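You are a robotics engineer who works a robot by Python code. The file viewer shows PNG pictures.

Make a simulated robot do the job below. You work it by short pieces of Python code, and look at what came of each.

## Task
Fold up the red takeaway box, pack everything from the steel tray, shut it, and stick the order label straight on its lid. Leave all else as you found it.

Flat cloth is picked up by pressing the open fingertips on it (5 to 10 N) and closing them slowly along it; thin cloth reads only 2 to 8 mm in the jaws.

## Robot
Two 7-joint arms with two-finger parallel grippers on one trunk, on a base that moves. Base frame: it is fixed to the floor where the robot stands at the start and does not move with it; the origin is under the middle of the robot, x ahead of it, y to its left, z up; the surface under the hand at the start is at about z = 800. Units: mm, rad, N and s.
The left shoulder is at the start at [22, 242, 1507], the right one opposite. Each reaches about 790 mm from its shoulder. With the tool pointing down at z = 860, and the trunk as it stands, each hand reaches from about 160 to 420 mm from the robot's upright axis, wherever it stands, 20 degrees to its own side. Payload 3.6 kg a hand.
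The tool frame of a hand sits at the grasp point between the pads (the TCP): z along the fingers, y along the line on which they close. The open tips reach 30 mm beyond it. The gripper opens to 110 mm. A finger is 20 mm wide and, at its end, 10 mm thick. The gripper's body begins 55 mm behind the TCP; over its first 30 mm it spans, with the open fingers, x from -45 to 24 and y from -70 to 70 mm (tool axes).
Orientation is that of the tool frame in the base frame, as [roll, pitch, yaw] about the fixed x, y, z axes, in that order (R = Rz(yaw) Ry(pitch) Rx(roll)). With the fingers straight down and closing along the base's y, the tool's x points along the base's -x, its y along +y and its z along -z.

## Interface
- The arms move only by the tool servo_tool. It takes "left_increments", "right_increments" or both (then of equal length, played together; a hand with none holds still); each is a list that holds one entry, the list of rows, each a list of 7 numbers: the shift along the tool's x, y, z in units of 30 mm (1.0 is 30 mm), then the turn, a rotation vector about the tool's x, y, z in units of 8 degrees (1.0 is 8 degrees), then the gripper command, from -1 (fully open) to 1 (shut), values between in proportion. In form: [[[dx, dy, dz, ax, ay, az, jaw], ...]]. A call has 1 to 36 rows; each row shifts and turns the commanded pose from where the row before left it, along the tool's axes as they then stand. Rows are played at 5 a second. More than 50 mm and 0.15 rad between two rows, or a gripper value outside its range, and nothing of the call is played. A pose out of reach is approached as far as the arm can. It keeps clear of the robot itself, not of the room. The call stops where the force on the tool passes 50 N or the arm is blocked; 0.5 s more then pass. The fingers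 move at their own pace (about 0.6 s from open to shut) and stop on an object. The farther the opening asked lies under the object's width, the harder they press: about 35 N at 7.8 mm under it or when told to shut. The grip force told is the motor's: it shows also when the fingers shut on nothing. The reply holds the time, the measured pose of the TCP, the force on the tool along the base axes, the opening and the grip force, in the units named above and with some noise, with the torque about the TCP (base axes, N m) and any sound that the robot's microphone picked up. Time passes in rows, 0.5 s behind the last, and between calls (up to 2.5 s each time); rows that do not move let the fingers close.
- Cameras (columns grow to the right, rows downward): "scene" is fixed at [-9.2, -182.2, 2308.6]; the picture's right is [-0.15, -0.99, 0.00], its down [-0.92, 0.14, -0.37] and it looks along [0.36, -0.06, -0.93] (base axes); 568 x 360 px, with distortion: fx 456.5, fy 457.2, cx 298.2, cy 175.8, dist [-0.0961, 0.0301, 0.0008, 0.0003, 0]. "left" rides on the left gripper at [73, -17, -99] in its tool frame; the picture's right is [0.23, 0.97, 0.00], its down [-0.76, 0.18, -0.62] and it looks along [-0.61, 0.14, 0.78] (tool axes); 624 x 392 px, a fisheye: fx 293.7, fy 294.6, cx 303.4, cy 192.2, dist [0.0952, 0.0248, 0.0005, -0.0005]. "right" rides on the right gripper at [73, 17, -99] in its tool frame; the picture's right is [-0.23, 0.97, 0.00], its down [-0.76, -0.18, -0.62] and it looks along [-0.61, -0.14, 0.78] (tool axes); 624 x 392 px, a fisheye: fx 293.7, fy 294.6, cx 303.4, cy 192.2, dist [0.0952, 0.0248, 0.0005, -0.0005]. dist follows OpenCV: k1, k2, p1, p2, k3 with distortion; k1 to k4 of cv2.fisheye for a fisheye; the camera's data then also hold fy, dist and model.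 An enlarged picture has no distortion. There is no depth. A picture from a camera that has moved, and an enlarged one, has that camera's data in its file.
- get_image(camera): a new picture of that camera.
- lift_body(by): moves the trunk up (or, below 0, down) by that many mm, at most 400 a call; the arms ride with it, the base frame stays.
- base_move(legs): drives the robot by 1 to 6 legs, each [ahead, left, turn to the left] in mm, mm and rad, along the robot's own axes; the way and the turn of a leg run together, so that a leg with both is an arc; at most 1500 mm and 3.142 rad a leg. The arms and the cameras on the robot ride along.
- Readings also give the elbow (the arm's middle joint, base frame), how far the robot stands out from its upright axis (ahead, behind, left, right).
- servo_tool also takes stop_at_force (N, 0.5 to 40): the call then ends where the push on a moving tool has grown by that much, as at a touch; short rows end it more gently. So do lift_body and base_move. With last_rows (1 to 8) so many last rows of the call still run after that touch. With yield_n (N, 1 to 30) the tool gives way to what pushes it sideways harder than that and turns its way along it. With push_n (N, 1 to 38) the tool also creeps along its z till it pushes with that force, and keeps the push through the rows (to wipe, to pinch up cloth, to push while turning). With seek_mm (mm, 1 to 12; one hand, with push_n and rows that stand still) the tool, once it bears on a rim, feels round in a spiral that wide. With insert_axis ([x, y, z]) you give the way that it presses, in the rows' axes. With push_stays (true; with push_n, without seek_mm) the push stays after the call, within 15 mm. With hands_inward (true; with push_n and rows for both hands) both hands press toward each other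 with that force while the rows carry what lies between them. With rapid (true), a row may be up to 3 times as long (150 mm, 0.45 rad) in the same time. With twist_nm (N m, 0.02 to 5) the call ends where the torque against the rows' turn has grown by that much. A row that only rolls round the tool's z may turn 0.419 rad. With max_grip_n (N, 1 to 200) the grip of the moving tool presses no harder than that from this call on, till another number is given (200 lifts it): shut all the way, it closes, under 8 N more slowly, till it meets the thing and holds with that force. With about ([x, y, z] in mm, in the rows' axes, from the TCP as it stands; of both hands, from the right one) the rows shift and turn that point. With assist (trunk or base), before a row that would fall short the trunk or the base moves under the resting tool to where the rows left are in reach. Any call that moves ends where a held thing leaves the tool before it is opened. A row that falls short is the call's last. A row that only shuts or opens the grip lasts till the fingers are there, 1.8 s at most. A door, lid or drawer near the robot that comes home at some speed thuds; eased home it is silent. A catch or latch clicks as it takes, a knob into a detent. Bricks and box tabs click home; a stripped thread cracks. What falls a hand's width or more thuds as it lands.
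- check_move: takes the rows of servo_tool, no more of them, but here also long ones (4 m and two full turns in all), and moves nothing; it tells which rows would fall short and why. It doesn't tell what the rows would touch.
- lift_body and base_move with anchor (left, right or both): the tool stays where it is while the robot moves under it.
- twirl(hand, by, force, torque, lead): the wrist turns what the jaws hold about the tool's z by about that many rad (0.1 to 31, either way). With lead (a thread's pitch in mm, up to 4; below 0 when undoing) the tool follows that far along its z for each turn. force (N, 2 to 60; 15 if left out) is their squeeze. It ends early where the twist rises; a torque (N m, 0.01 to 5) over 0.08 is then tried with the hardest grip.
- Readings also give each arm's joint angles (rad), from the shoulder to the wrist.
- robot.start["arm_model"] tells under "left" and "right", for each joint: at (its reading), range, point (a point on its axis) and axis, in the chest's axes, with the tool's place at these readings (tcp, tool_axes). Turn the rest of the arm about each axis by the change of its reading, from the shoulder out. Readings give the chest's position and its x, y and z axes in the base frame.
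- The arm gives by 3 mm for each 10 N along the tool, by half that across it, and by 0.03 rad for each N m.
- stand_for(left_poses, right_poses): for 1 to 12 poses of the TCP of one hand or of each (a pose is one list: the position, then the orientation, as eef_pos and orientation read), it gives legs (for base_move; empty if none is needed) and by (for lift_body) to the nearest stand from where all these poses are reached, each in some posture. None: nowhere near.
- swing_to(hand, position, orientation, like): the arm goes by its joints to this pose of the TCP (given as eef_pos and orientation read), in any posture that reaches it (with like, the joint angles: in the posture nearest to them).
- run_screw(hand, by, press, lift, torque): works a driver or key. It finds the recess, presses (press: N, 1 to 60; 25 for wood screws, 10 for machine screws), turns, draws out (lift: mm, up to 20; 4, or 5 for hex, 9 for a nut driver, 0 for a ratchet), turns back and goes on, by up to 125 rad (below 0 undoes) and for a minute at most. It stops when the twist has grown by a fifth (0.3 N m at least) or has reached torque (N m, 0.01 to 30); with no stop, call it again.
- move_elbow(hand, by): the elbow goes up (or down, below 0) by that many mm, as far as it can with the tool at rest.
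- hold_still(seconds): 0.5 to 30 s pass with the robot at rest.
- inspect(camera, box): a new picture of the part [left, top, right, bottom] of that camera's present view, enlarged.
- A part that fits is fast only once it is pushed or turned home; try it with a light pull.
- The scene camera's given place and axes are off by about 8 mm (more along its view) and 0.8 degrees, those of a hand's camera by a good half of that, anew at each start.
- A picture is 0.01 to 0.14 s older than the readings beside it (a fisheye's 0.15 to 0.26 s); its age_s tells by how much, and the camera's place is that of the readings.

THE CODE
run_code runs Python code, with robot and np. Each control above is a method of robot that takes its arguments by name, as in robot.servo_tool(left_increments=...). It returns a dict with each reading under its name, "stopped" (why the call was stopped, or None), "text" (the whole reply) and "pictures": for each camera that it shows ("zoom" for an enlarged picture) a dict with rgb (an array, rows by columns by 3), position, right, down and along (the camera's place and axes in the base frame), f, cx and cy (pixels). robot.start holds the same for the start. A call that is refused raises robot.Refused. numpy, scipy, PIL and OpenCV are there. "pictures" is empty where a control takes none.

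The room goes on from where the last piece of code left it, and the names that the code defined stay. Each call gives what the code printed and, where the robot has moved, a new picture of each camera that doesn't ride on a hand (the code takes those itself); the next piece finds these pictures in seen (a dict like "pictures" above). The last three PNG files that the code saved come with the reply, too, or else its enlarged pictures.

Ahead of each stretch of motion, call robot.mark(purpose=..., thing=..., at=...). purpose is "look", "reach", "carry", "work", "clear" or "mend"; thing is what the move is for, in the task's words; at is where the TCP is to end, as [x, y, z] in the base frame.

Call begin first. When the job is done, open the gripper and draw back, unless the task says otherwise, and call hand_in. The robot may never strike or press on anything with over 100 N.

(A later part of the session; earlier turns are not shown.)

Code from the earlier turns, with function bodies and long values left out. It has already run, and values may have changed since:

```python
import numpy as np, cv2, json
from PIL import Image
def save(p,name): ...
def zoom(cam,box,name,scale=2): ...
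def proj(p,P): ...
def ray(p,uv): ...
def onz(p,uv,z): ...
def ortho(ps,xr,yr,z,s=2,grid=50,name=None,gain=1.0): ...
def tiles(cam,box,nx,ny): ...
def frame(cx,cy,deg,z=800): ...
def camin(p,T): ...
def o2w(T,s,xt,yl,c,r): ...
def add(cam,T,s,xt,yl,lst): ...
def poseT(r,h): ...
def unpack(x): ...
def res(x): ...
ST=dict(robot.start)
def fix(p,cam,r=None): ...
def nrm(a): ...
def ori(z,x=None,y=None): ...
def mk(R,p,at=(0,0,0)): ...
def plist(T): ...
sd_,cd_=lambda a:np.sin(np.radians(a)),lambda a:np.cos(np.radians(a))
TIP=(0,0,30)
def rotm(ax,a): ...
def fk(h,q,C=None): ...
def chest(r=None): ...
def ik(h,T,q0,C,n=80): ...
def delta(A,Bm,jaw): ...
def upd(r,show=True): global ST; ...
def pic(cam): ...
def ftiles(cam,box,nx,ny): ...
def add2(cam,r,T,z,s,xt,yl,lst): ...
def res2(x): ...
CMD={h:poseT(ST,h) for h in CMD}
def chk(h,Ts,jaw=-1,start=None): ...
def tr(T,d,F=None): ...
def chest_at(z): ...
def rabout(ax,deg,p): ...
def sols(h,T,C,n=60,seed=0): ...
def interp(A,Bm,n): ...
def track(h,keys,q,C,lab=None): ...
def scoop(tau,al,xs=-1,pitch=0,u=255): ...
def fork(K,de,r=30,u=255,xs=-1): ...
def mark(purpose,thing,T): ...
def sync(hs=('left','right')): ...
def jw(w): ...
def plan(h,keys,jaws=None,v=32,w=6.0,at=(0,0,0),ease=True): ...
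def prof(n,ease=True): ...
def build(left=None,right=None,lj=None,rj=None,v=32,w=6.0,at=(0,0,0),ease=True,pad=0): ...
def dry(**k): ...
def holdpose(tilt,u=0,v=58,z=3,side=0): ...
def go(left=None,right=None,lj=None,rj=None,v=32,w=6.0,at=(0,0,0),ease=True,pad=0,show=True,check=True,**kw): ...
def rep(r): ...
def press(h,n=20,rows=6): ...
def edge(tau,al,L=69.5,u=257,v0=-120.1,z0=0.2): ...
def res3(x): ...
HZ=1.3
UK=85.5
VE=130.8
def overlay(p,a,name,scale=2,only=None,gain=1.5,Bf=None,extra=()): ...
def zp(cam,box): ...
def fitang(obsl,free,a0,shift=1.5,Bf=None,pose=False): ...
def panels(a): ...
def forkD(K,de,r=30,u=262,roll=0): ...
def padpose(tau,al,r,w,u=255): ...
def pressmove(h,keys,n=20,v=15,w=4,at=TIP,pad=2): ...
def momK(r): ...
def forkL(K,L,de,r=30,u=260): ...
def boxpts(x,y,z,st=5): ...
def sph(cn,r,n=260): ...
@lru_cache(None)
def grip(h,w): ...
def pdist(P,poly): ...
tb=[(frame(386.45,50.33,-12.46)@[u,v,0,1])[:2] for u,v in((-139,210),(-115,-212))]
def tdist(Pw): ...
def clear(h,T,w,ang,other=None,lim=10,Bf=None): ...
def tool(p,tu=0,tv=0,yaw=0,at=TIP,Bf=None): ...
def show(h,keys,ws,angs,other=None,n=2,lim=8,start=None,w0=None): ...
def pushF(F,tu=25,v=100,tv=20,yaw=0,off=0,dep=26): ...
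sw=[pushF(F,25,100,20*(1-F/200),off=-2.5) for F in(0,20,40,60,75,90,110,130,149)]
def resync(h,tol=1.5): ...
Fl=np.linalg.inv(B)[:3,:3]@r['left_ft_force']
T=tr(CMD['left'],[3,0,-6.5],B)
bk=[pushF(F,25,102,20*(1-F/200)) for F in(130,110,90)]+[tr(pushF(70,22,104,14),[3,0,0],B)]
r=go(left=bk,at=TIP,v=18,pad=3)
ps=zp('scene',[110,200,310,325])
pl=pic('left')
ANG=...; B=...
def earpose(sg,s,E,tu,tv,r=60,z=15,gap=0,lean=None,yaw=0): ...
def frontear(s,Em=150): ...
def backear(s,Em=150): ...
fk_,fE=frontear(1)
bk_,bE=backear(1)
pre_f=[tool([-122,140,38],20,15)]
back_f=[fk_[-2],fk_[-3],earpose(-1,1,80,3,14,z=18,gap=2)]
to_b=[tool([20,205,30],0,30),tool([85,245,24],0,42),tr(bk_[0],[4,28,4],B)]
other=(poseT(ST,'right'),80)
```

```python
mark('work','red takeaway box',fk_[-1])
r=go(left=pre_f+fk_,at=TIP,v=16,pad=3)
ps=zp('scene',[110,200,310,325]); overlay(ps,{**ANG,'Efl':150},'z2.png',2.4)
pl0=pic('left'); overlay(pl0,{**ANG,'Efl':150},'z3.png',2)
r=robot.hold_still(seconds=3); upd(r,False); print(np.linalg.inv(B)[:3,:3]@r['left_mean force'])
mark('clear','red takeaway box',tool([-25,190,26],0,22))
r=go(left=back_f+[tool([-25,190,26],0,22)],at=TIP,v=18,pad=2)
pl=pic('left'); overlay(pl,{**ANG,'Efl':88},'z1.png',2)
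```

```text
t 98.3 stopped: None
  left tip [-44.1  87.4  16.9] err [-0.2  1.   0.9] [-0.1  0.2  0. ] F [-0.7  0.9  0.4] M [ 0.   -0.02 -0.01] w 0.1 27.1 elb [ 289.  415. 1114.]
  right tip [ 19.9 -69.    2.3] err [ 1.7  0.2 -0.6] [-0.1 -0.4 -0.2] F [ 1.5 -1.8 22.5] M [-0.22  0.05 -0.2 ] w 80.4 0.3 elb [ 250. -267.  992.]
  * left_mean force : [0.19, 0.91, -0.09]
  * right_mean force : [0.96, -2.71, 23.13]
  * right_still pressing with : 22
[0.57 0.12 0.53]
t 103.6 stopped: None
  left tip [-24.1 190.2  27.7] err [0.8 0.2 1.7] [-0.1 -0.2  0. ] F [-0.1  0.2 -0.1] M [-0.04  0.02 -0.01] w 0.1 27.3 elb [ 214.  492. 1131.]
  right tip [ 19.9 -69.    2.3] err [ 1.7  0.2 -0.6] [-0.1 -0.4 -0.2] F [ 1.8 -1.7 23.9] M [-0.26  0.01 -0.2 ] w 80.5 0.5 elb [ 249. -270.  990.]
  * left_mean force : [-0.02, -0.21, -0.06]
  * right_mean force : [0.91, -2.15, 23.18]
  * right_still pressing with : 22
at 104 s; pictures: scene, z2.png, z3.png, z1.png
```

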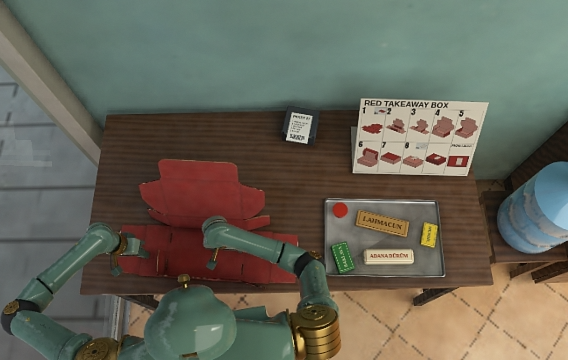

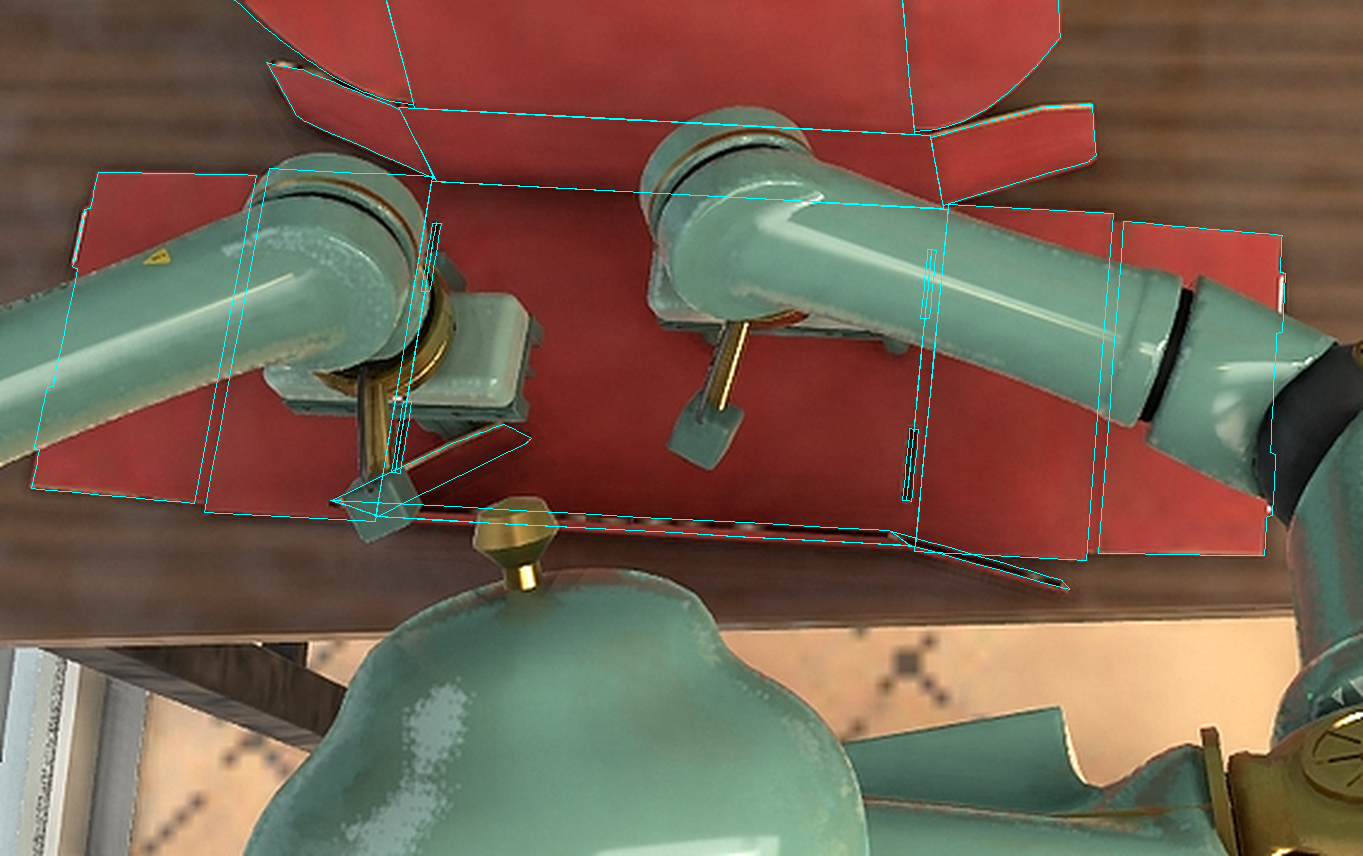

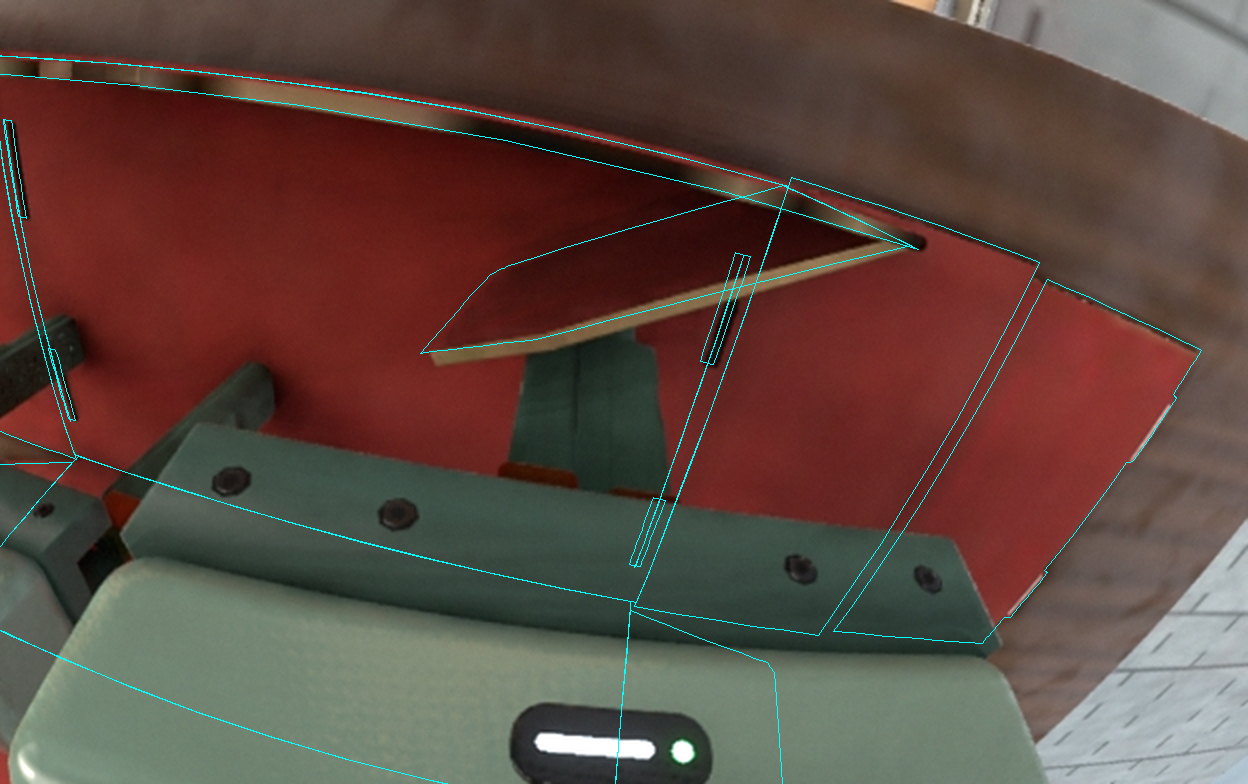

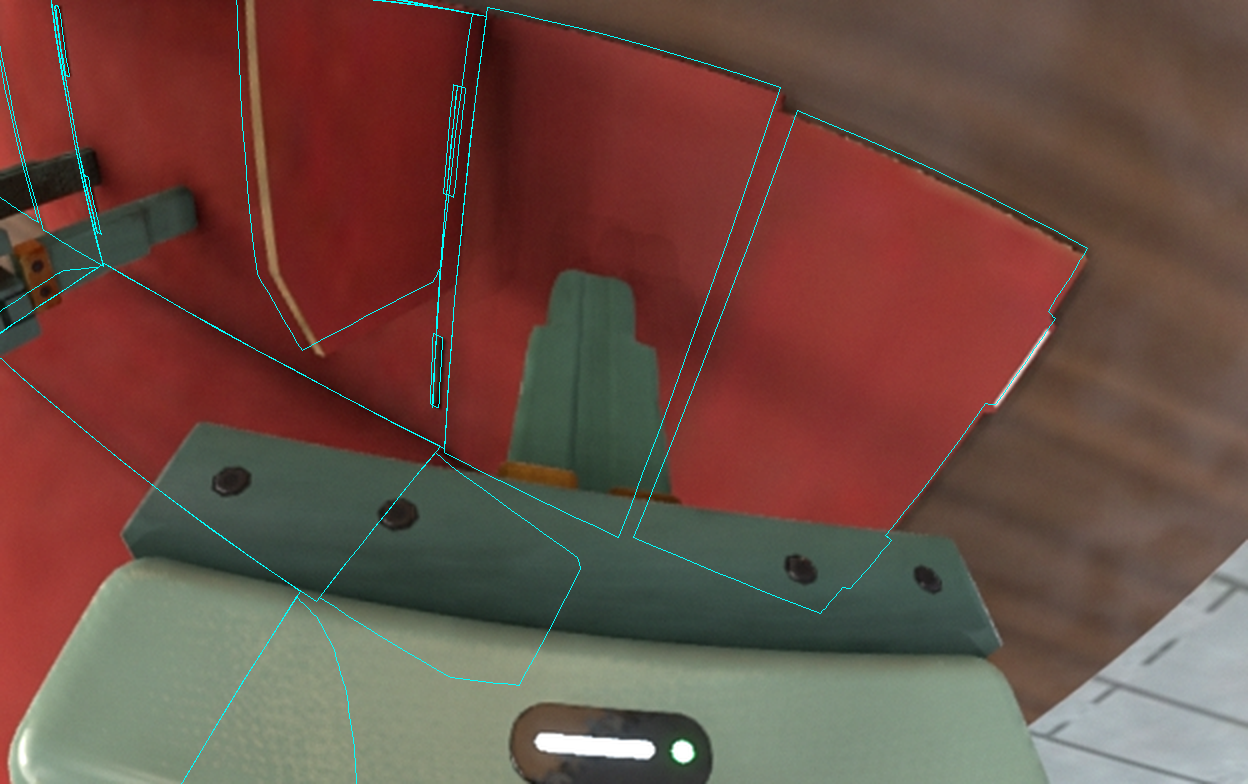

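```python
ANG['Efl']=86
ps=zp('scene',[110,200,310,325])
e1=onz(ps,(np.array([60,640])/2.4-.5),800); e2=onz(ps,(np.array([1200,611])/2.4-.5),800)
im=ortho([camin(ps,B)],(-170,-70),(-330,330),0,s=2.2,grid=20,name='o1.png',gain=1.8)
Bi=np.linalg.inv(B); print([(Bi@np.r_[t,800,1]).round(1) for t in tb],(Bi@np.r_[e1,1]).round(1),(Bi@np.r_[e2,1]).round(1))
```

```text
[array([-142.9,  206.4,    0. ,    1. ]), array([-117.7, -215.5,    0. ,    1. ])] [-152.4  276.5    0.     1. ] [-109.  -274.8    0.     1. ]
at 104 s; pictures: o1.png
```

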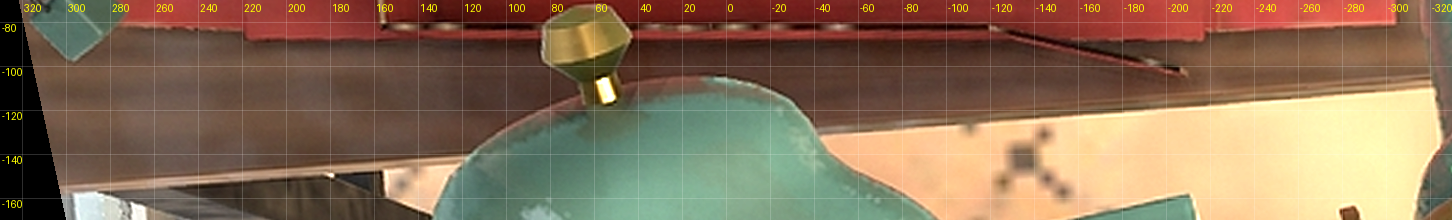

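```python
tb=[(B@[-156,290,0,1])[:2],(B@[-111,-290,0,1])[:2]]
TN=nrm([ (tb[0]-tb[1])[1],-(tb[0]-tb[1])[0]]); TN=TN if TN[0]>0 else -TN
Bnow=B.copy(); Bt=B@frame(-76,0,4.4,0)
def sidepose(s,S,I,r,u,tu,tv,gap=0,yaw=0,panel='inner',w=0):
    n_='l' if s>0 else 'r'; P=panels({'S'+n_:S,'I'+n_:I})[panel+n_]; A=S+(I if panel=='inner' else 0)
    d=np.array([0,s*cd_(A),sd_(A)]); n=np.array([0,s*sd_(A),-cd_(A)]); H=P[0].copy(); H[0]=0
    T=np.linalg.inv(B)@tool(H+r*d+[u,0,0],tu,s*tv,s*yaw)
    G=grip('left',w); X=np.vstack([G['tip'],G['shank']])@T[:3,:3].T+T[:3,3]
    m=(abs(X[:,0])<(83 if panel=='inner' else 88))&((X-H)@d<(82 if panel=='inner' else 85))
    T[:3,3]+=n*(1.5+gap-((X[m]-H)@n).min()); return B@T
B=Bt
sch=[(0,0,40,-76,51,51,6),(6,5,40,-75,51,51,0),(16,12,41,-70,48,53,0),(30,20,42,-58,38,55,0),(48,27,44,-48,22,48,0),(68,33,47,-42,10,34,0),(88,42,52,-38,3,18,0),(90,62,58,-36,0,7,0),(90,83,63,-35,0,0,0)]
sk=[sidepose(1,*q[:6],gap=q[6]) for q in sch]
sa=[{**ANG,'Ebl':86,'Sl':q[0],'Il':q[1]} for q in sch]
HRt=Bt@np.linalg.inv(Bnow)@poseT(ST,'right')
bk_,bE=backear(1); to_b=[tool([85,245,24],0,40),tr(bk_[0],[2,28,4],B)]
back_b=[bk_[-2],bk_[-3],earpose(1,1,80,0,16,z=18,gap=2)]
to_s=[tool([-10,215,35],15,30),tool([-105,275,35],42,46),tr(sk[0],[-32,10,-2],B)]
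print(chk('right',[HRt])); print(chk('left',to_b+bk_+back_b+to_s+sk))
show('left',to_b+bk_[:2],[0]*4,[ANG]*3+[{**ANG,'Ebl':5}],(HRt,80),n=2)
show('left',to_s+sk,[0]*12,[sa[0]]*3+sa,(HRt,80),n=2,start=back_b[-1])
B=Bnow
```

```text
every row is in reach
every row is in reach
[ 75. 215.  25.] 
[ 85. 245.  24.] 
[114. 222.  22.] tip-earbl:6
[144. 200.  20.] shank-earbl:7
[143. 186.  18.] shank-earbl:6
[142. 172.  16.] shank-earbl:5
[118. 181.  16.] tip-earbl:4 shank-earbl:-1
[ 94. 190.  16.] tip-earbl:-1 tip-sidel:7 shank-earbl:-1
[ 11. 185.  26.] 
[-10. 215.  35.] 
[-57. 245.  35.] 
[-105.  275.   35.] 
[-106.  274.    2.] 
[-108.  274.  -31.] 
[-92. 268. -30.] 
[-76. 264. -29.] tip-innerl:4 shank-innerl:3
[-76. 265. -16.] tip-innerl:2 shank-innerl:3
[-75. 266.  -3.] tip-innerl:-0 shank-innerl:2
[-72. 267.  11.] tip-innerl:2 shank-innerl:-1
[-70. 268.  24.] shank-innerl:0
[-64. 258.  48.] tip-innerl:6 shank-innerl:0
[-58. 248.  71.] tip-innerl:1 shank-innerl:0
[-53. 231.  90.] tip-innerl:-1 shank-innerl:3
[-48. 215. 109.] tip-innerl:-0
[-45. 190. 121.] tip-innerl:-1
[-42. 166. 133.] tip-innerl:-0
[-40. 136. 134.] tip-innerl:-1
[-38. 106. 136.] tip-innerl:0
[-37.  94. 129.] tip-innerl:-1
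[-36.  81. 122.] tip-innerl:-0
[-36.  74. 111.] tip-innerl:-1
[-35.  67. 101.] tip-innerl:-0
at 104 s; pictures: scene
```

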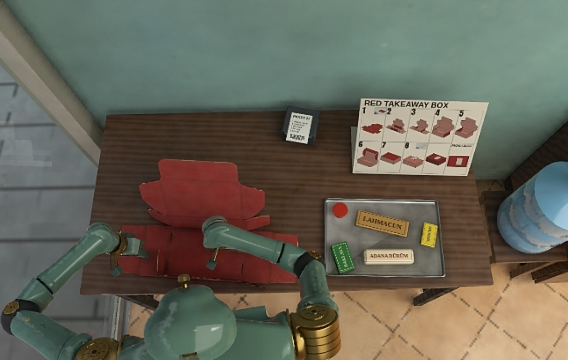

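```python
sync(['right'])
HRt=tr(Bt@np.linalg.inv(Bnow)@CMD['right'],[-3,0,2.5],Bt)
mark('carry','red takeaway box',HRt)
r=go(left=[to_b[0]],right=[tr(CMD['right'],[-2,0,2.5],Bnow),HRt],v=9,at=TIP,pad=1)
B=Bt; rep(r)
r=press('right',22,rows=4)
ps=zp('scene',[100,190,320,335]); overlay(ps,ANG,'z2.png',2.6)
pl=pic('left'); overlay(pl,ANG,'z1.png',2)
```

```text
t 106.2 stopped: None
  left tip [ -8.7 250.5  25.1] err [ 1.5 -0.2  1. ] [-0.3  0.2 -0.3] F [ 0.4 -0.4  0.2] M [-0.01  0.01  0.04] w 0.1 26.9 elb [ 201.  494. 1117.]
  right tip [-54.3 -67.9   3. ] err [-0.5 -0.5 -1.8] [ 0.1 -0.   0.1] F [ 6.2  1.3 13.4] M [-0.07 -0.03 -0.12] w 80.3 0.0 elb [ 230. -272.  978.]
t 106.2 stopped: None
  left tip [ 86.3 244.6  25.1] err [ 1.5 -0.3  1. ] [-0.3  0.2 -0.3] F [ 0.4 -0.5  0.2] M [-0.01  0.01  0.04] w 0.1 26.9 elb [ 201.  494. 1117.]
  right tip [ 16.5 -69.4   3. ] err [-0.5 -0.4 -1.8] [ 0.1 -0.1  0.1] F [ 6.2  0.8 13.4] M [-0.07 -0.02 -0.12] w 80.3 0.0 elb [ 230. -272.  978.]
t 107.2 stopped: None
  left tip [ 85.8 244.5  25. ] err [ 1.  -0.5  1. ] [-0.1  0.2 -0.3] F [0.2 1.9 0.5] M [ 0.01 -0.01  0.01] w 0.1 26.7 elb [ 201.  494. 1117.]
  right tip [ 16.4 -69.3   2.8] err [0. 0. 0.] [0. 0. 0.] F [ 4.3 -1.3 21.8] M [-0.15 -0.   -0.11] w 80.3 0.1 elb [ 234. -272.  981.]
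  * left_mean force : [0.11, -0.21, -0.08]
  * right_mean force : [4.24, -1.14, 19.96]
  * right_still pressing with : 22
at 107 s; pictures: scene, z2.png, z1.png
```

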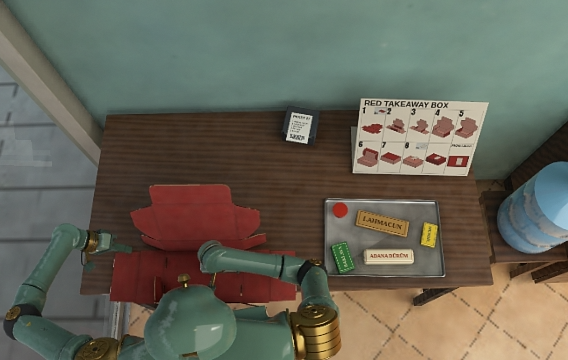

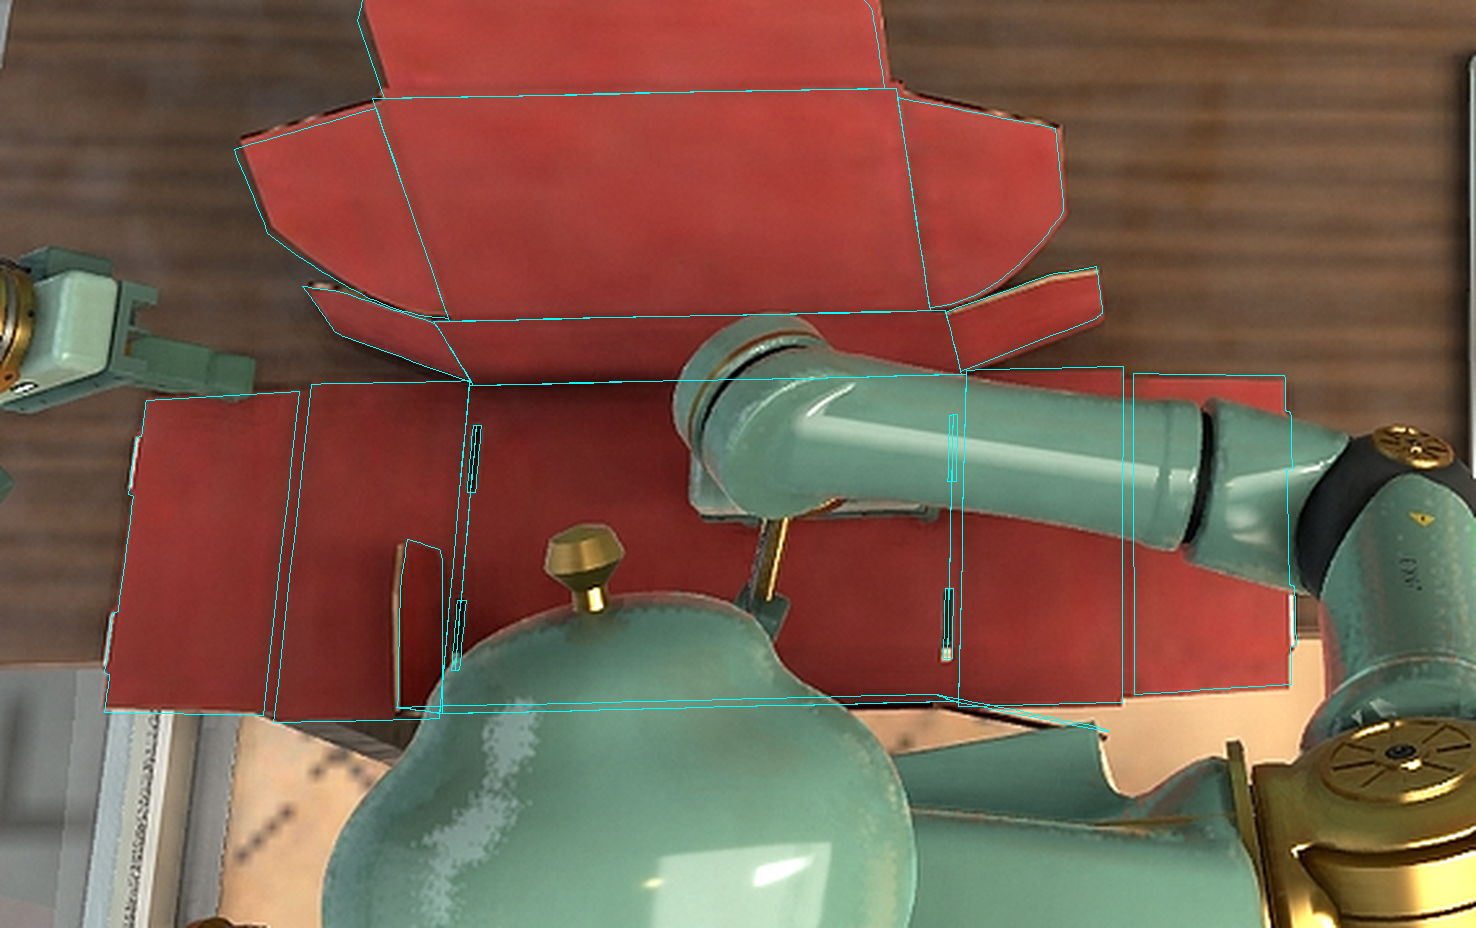

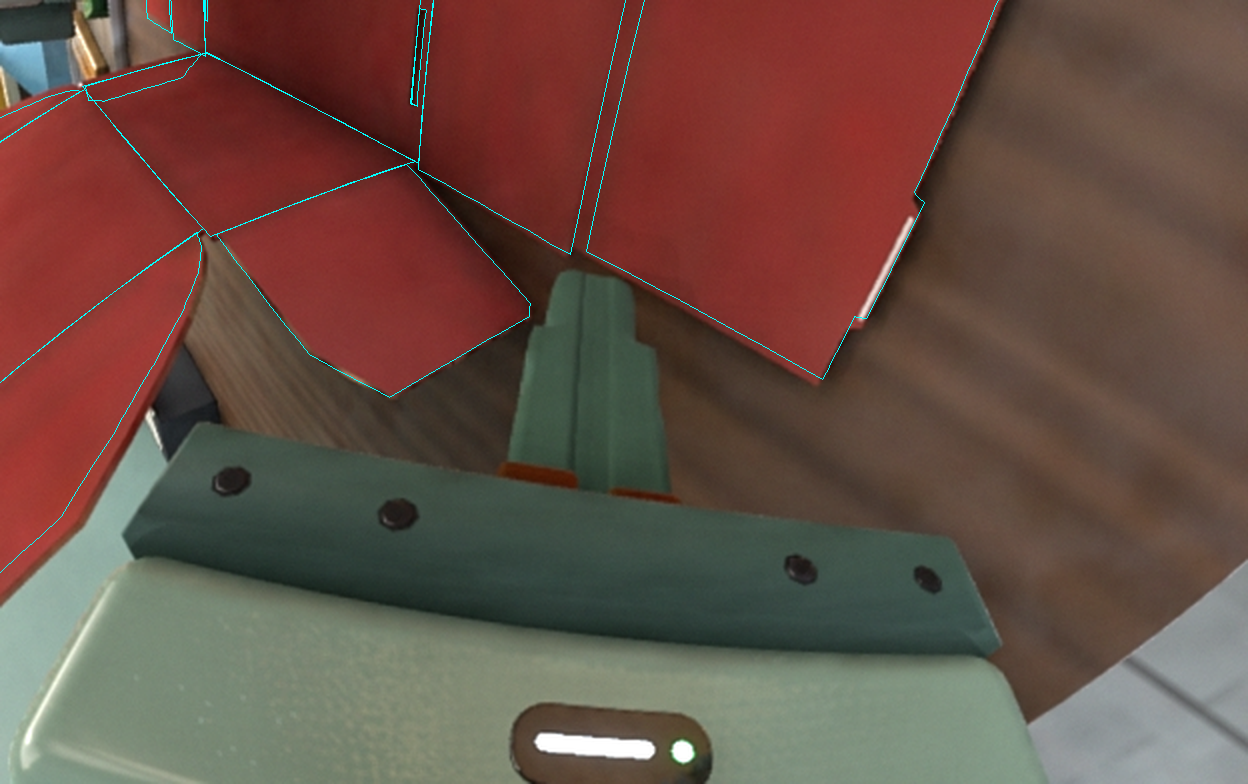

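```python
ANG.update(F=82,Efl=84,K=80,L=-15)
bk_,bE=backear(1,153); to_b=[tool([122,236,23],0,42),tr(bk_[0],[1,24,3],B)]
mark('work','red takeaway box',bk_[-1])
r=go(left=to_b+bk_,at=TIP,v=17,pad=2)
pl0=pic('left'); overlay(pl0,{**ANG,'Ebl':153},'z3.png',2)
r=robot.hold_still(seconds=3); upd(r,False); print(np.linalg.inv(B)[:3,:3]@r['left_mean force'])
back_b=[bk_[-2],bk_[-3],earpose(1,1,78,0,16,z=18,gap=2)]
mark('reach','red takeaway box',sk[0])
r=go(left=back_b+[tool([-10,215,35],15,30)],at=TIP,v=20,pad=1)
pl=pic('left'); overlay(pl,{**ANG,'Ebl':86},'z1.png',2)
ps=zp('scene',[120,230,300,325]); overlay(ps,{**ANG,'Ebl':86},'z2.png',2.6)
```

```text
t 111.9 stopped: None
  left tip [48.7 83.9 18.6] err [ 0.2 -2.   2.6] [-0.3  0.3 -0. ] F [0.2 0.7 0.1] M [ 0.03  0.03 -0.01] w 0.1 26.8 elb [ 261.  434. 1105.]
  right tip [ 16.3 -69.4   2.8] err [-0.1 -0.   0. ] [0. 0. 0.] F [ 3.6 -1.4 21.2] M [-0.17  0.02 -0.06] w 80.3 0.0 elb [ 234. -272.  981.]
  * left_mean force : [-0.17, 0.4, -0.12]
  * right_mean force : [4.34, -1.43, 21.78]
  * right_still pressing with : 22
[-0.58  0.22 -0.41]
t 117.6 stopped: None
  left tip [ -8.4 215.8  37.9] err [1.7 0.9 2.9] [-0.1  0.  -0.2] F [-0.6  0.3  0.7] M [0.01 0.01 0.  ] w 0.1 26.5 elb [ 113.  544. 1181.]
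  right tip [ 16.2 -69.4   2.8] err [-0.2 -0.   0. ] [-0.   0.1 -0. ] F [ 4.3 -1.4 22.4] M [-0.16  0.01 -0.09] w 80.4 0.1 elb [ 234. -272.  981.]
  * right_still pressing with : 22
at 118 s; pictures: scene, z3.png, z1.png, z2.png
```

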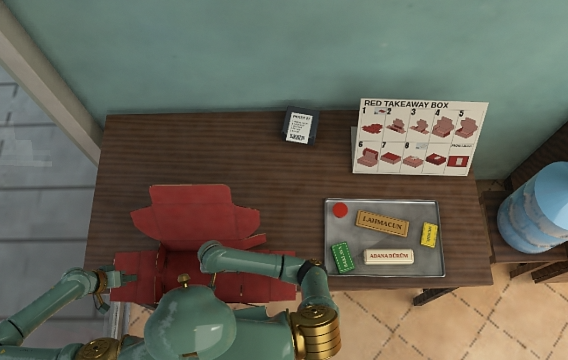

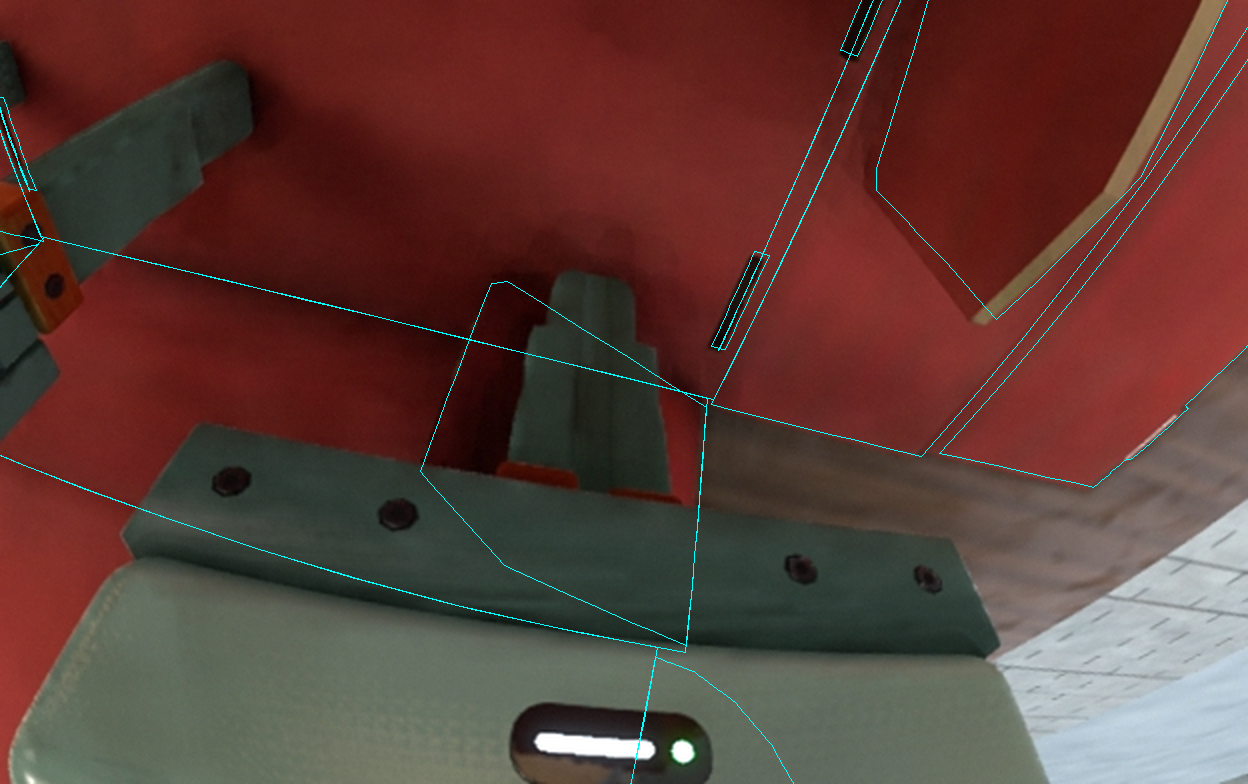

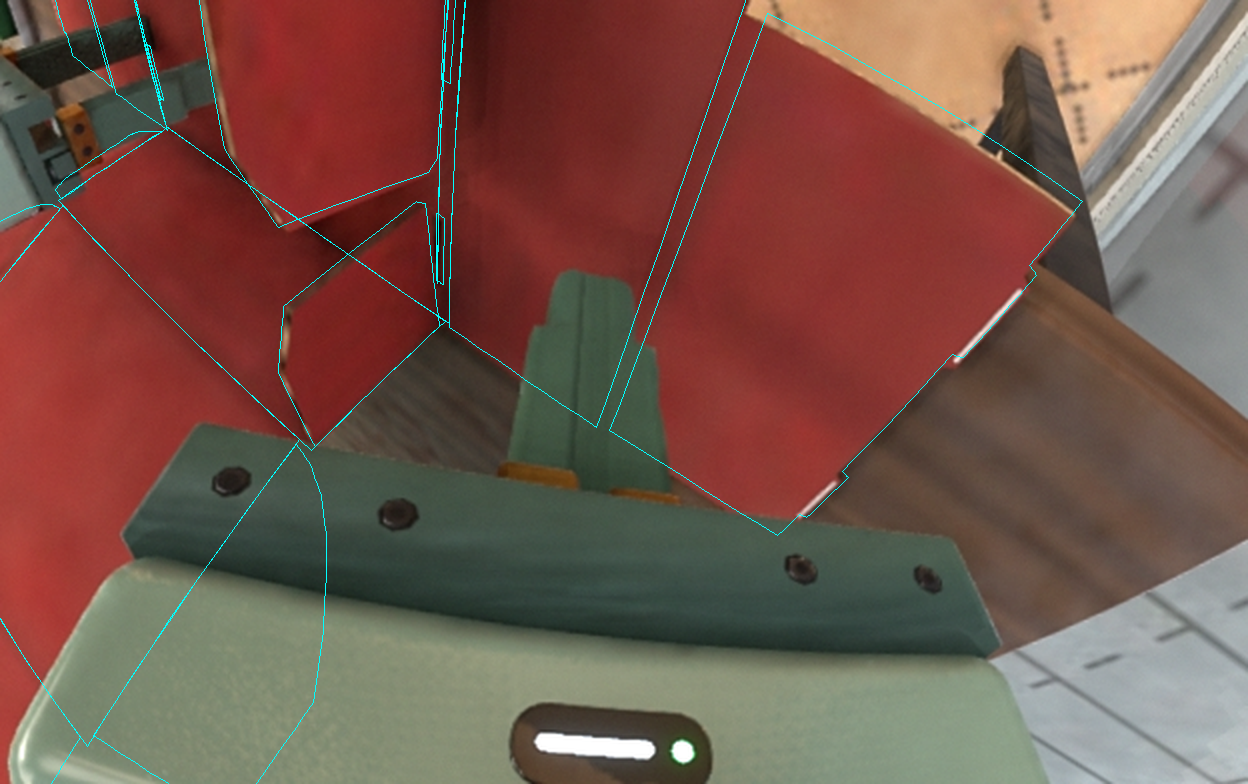

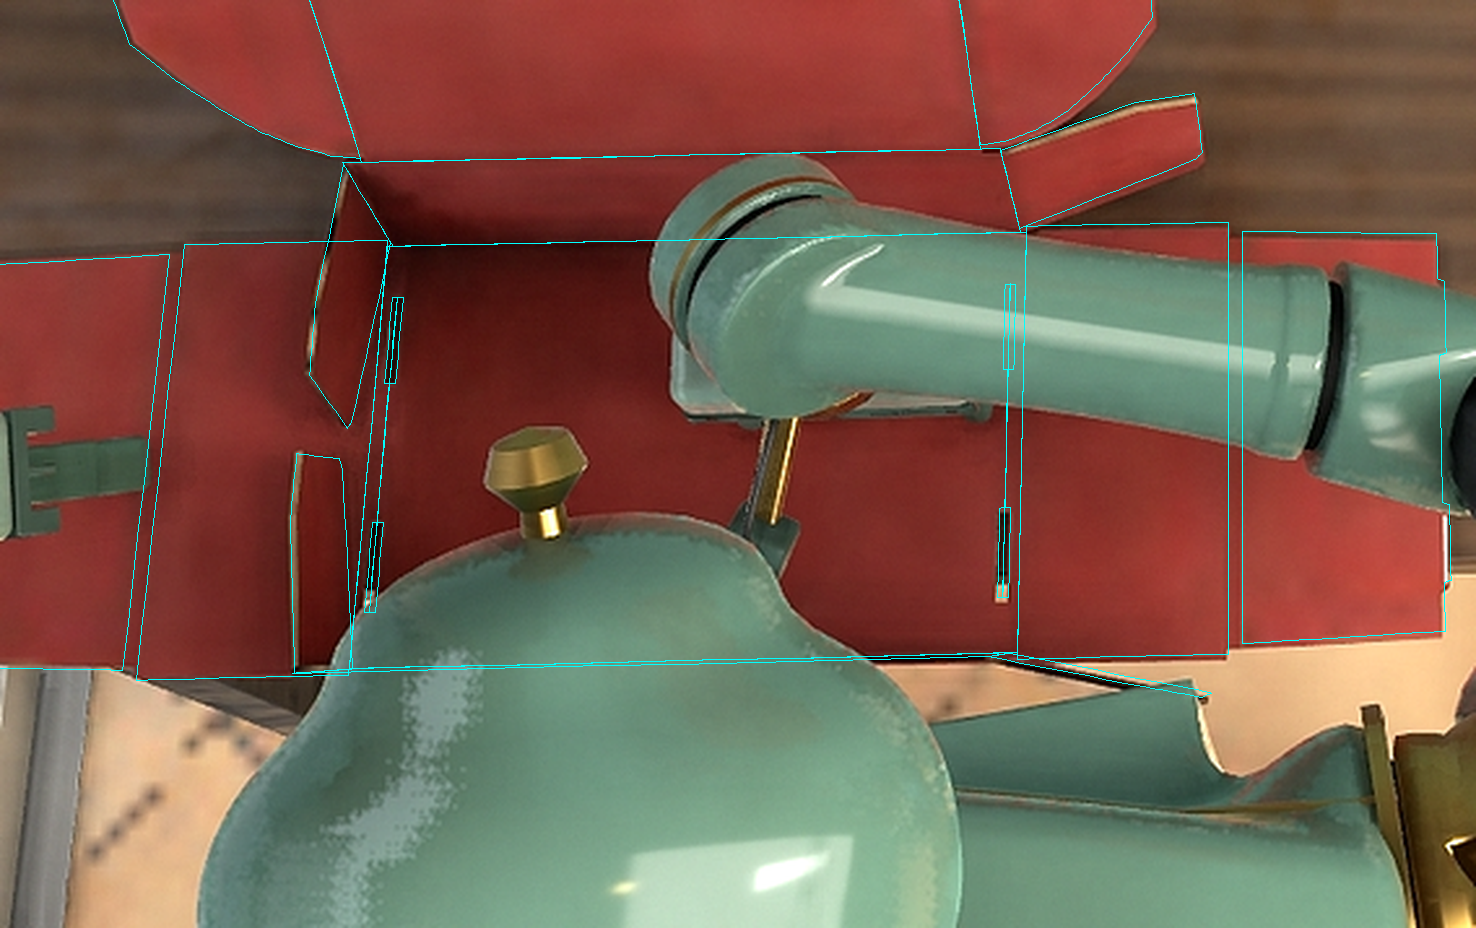

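```python
ANG.update(Ebl=86,F=81,Efl=85)
resync('left')
sch=[(0,0,40,-75,51,51,6),(6,5,40,-74,51,51,0),(16,12,41,-68,48,53,0),(30,20,42,-56,38,55,0),(48,27,44,-46,22,48,0),(68,33,47,-40,10,34,0),(88,42,52,-36,3,18,0),(90,62,58,-34,0,7,0),(90,83,63,-33,0,0,0)]
sk=[sidepose(1,*q[:6],gap=q[6]) for q in sch]
r=go(left=[tool([-100,272,36],42,46),tr(sk[0],[-30,10,0],B),sk[0]],at=TIP,v=22)
overlay(pic('left'),ANG,'z3.png',1.6)
mark('work','red takeaway box',sk[-1])
r=go(left=sk[1:5],at=TIP,v=14,pad=2)
A_={**ANG,'Sl':48,'Il':27}
pl=pic('left'); overlay(pl,A_,'z1.png',2)
ps=zp('scene',[90,220,270,325]); overlay(ps,A_,'z2.png',2.6)
```

```text
t 120.4 stopped: stopped in row 5 (left hand): the arm was blocked (forearm on something outside); the commanded pose is now the measured one
  left tip [-50.1 239.5  39.5] err [-1.2 -1.6  1.7] [-0.4 -0.2 -0.3] F [0.1 0.4 0. ] M [ 0.03 -0.01 -0.03] w 0.1 27.6 elb [ -17.  514. 1102.]
  right tip [ 18.1 -70.5   2.8] err [ 1.9 -1.1  0. ] [0.1 0.3 0. ] F [ 0.5 -0.6  2. ] M [-0.   -0.04 -0.04] w 80.3 0.1 elb [ 228. -273.  976.]
  * the left forearm leant on something, up to 39 N : 
  * stops so far : 1
t 122.0 stopped: stopped in row 3 (left hand): the arm was blocked (forearm on something outside); the commanded pose is now the measured one
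  left tip [-39.1 243.7  30.9] err [11.3  1.3 -3.5] [-0.9 -0.9  0.1] F [ 0.5  1.  -0.5] M [ 0.02 -0.03  0.  ] w 0.1 27.5 elb [ -12.  512. 1092.]
  right tip [ 16.2 -71.8   3.8] err [-0.  -2.5  1. ] [ 0.1  0.3 -0.2] F [-0.4  0.6  1. ] M [-0.01 -0.01 -0.01] w 80.4 0.1 elb [ 228. -273.  976.]
  * the left forearm leant on something, up to 34 N : 
  * stops so far : 2
at 122 s; pictures: scene, z3.png, z1.png, z2.png
```

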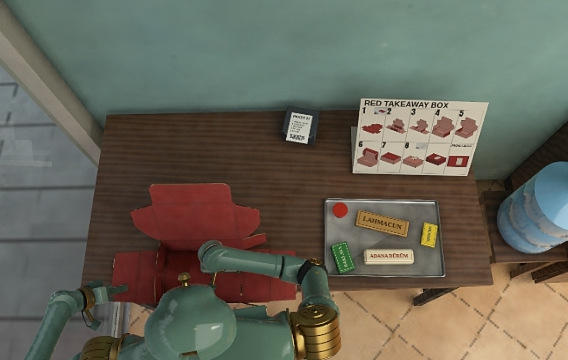

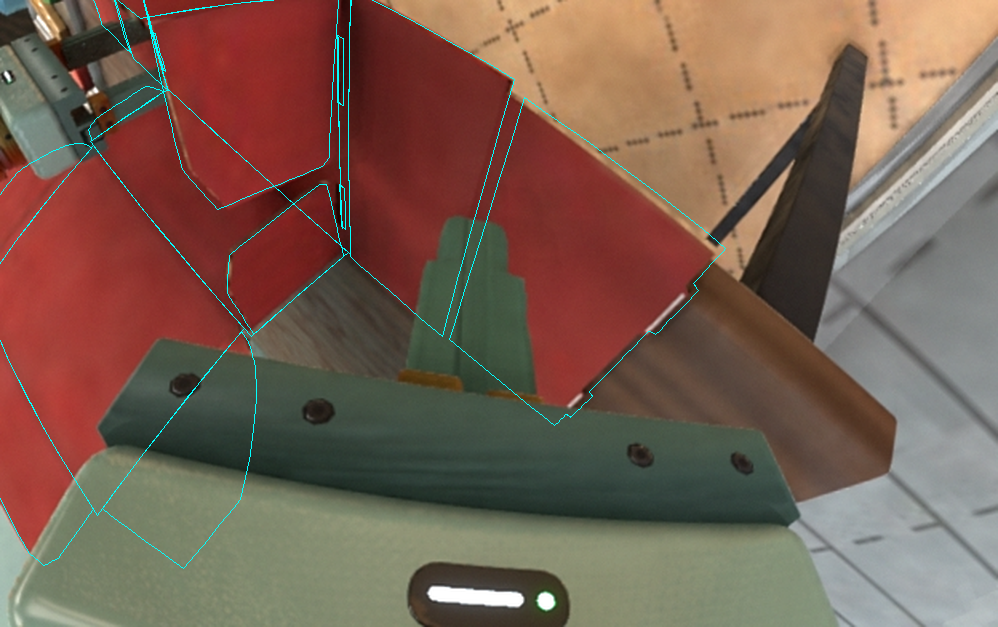

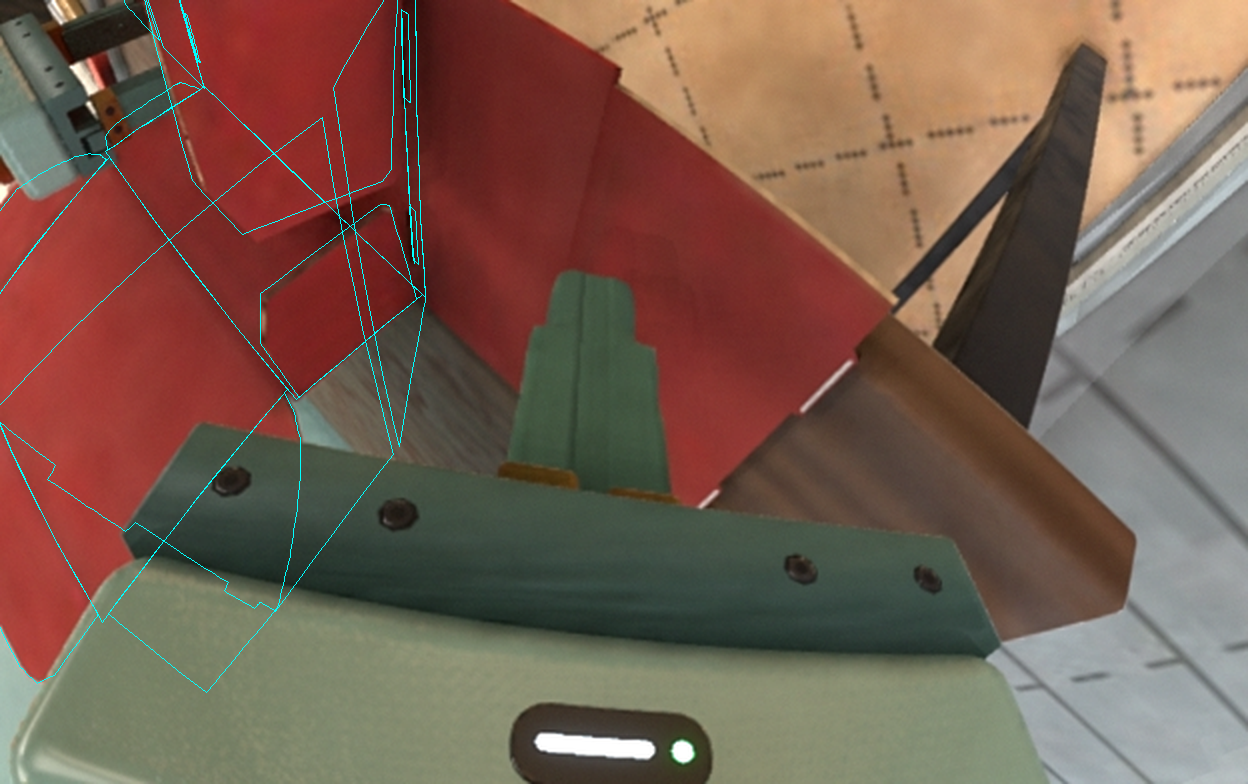

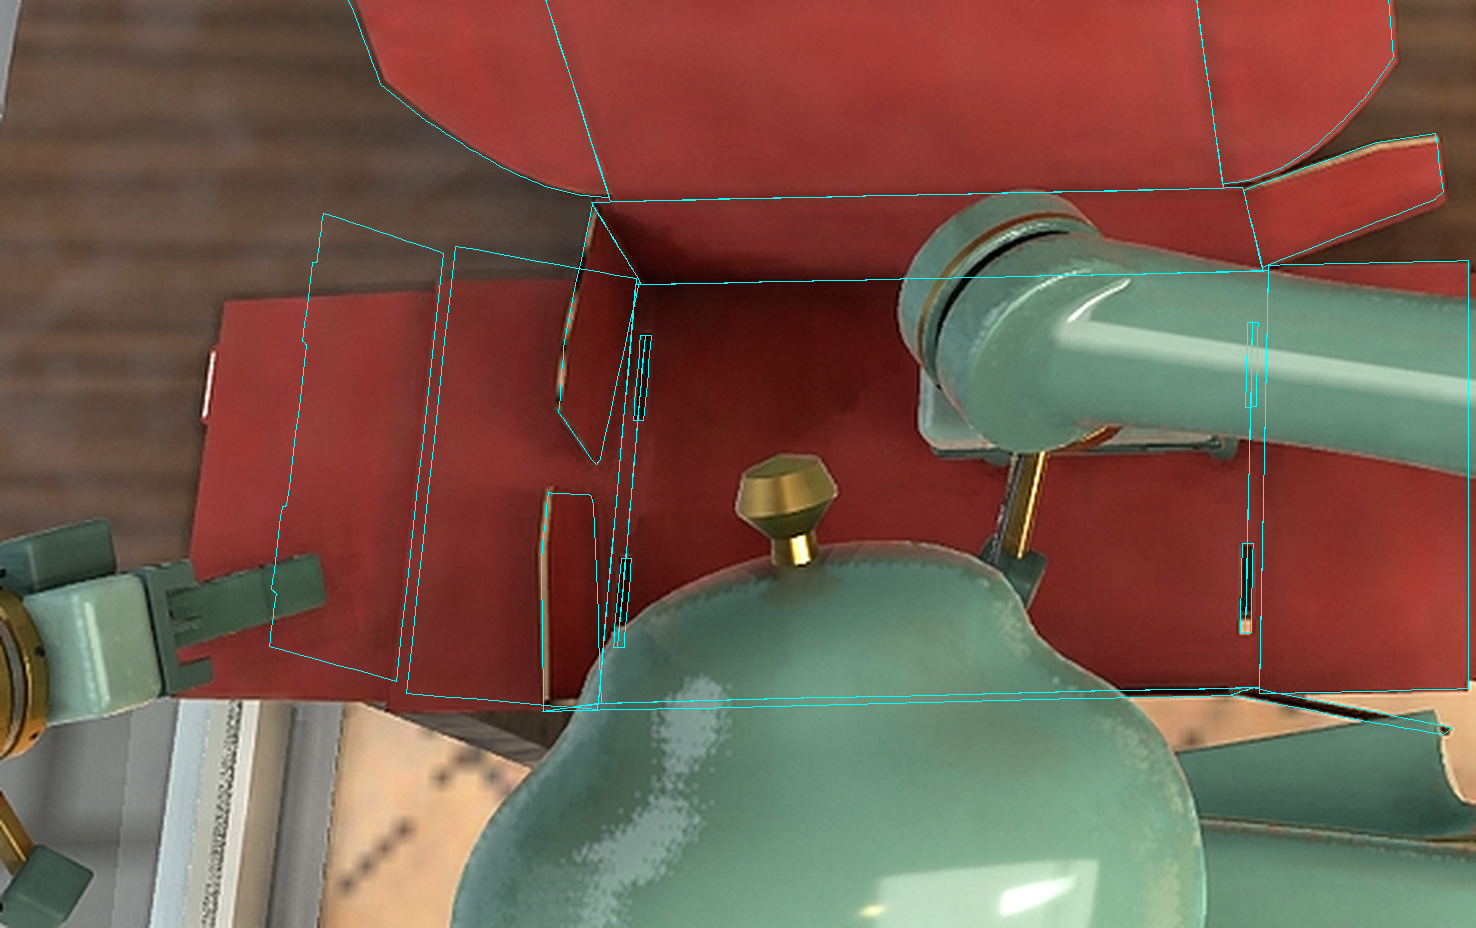

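```python
_go=go
def go(*a,allow=False,**k):
    r=_go(*a,**k)
    if r['stopped'] and not allow and 'stop_at_force' not in k: raise RuntimeError('stopped: '+r['stopped'])
    return r
sync()
print(ST['text'])
p_=zp('scene',[0,220,170,359]); Image.fromarray(np.clip(p_['rgb']*1.5,0,255).astype(np.uint8)).resize((1420,892),Image.LANCZOS).save('z1.png')
p2=pic('scene'); Image.fromarray(np.clip(p2['rgb']*1.4,0,255).astype(np.uint8)).resize((1420,900),Image.LANCZOS).save('z2.png')
T,pp,_=fk('left',ST['left_joint angles'],chest()); print(pp.round())
for uv in((108,305),(112,345),(100,305),(103,350)): print(onz(p2,uv,0).round())
```

```text
time: 122.0
left_eef_pos: [304.4, 334.1, 853.5]
left_orientation: [-2.475, 0.282, -3.066]
left_ft_force: [0.6, 0.9, -0.5]
left_wrist_torque: [0.02, -0.03, 0.0]
left_grip_width: 0.1
left_finger_force: 27.5
left_joint angles: [-0.546, 1.026, 0.148, 2.012, 1.871, -1.038, 0.244]
left_elbow: [-11.8, 511.9, 1091.8]
right_eef_pos: [321.9, -4.1, 833.8]
right_orientation: [3.141, 0.003, 3.007]
right_ft_force: [-0.3, 0.6, 1.0]
right_wrist_torque: [-0.01, -0.01, -0.01]
right_grip_width: 80.4
right_finger_force: 0.1
right_joint angles: [0.665, 0.187, -1.213, 1.822, 1.435, -2.288, 2.274]
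right_elbow: [228.4, -272.8, 976.5]
left joints allow a turn about the tool's z of: [3.316, -3.142]
the left forearm leant on something, up to 34 N
trunk travel left (down, up): [-351.0, 412.0]
robot x, y, heading: [2.7, 2.8, -0.002]
stands out: [380.0, 270.0, 585.0, 334.0]
chest position: [37.8, -0.0, 1237.9]
chest axes: [[0.9944, -0.0051, -0.1057], [0.0051, 1.0, 0.0], [0.1057, -0.0005, 0.9944]]
stops so far: 2
stopped in row 3 (left hand): the arm was blocked (forearm on something outside); the commanded pose is now the measured one
[[  58.  174. 1236.]
 [  58.  242. 1236.]
 [  30.  322. 1197.]
 [ -13.  511. 1093.]
 [  74.  507. 1050.]
 [ 253.  448.  996.]
 [ 267.  415.  955.]]
[413. 692.   0.]
[218. 678.   0.]
[419. 733.   0.]
[201. 723.   0.]
at 122 s; pictures: z1.png, z2.png
```

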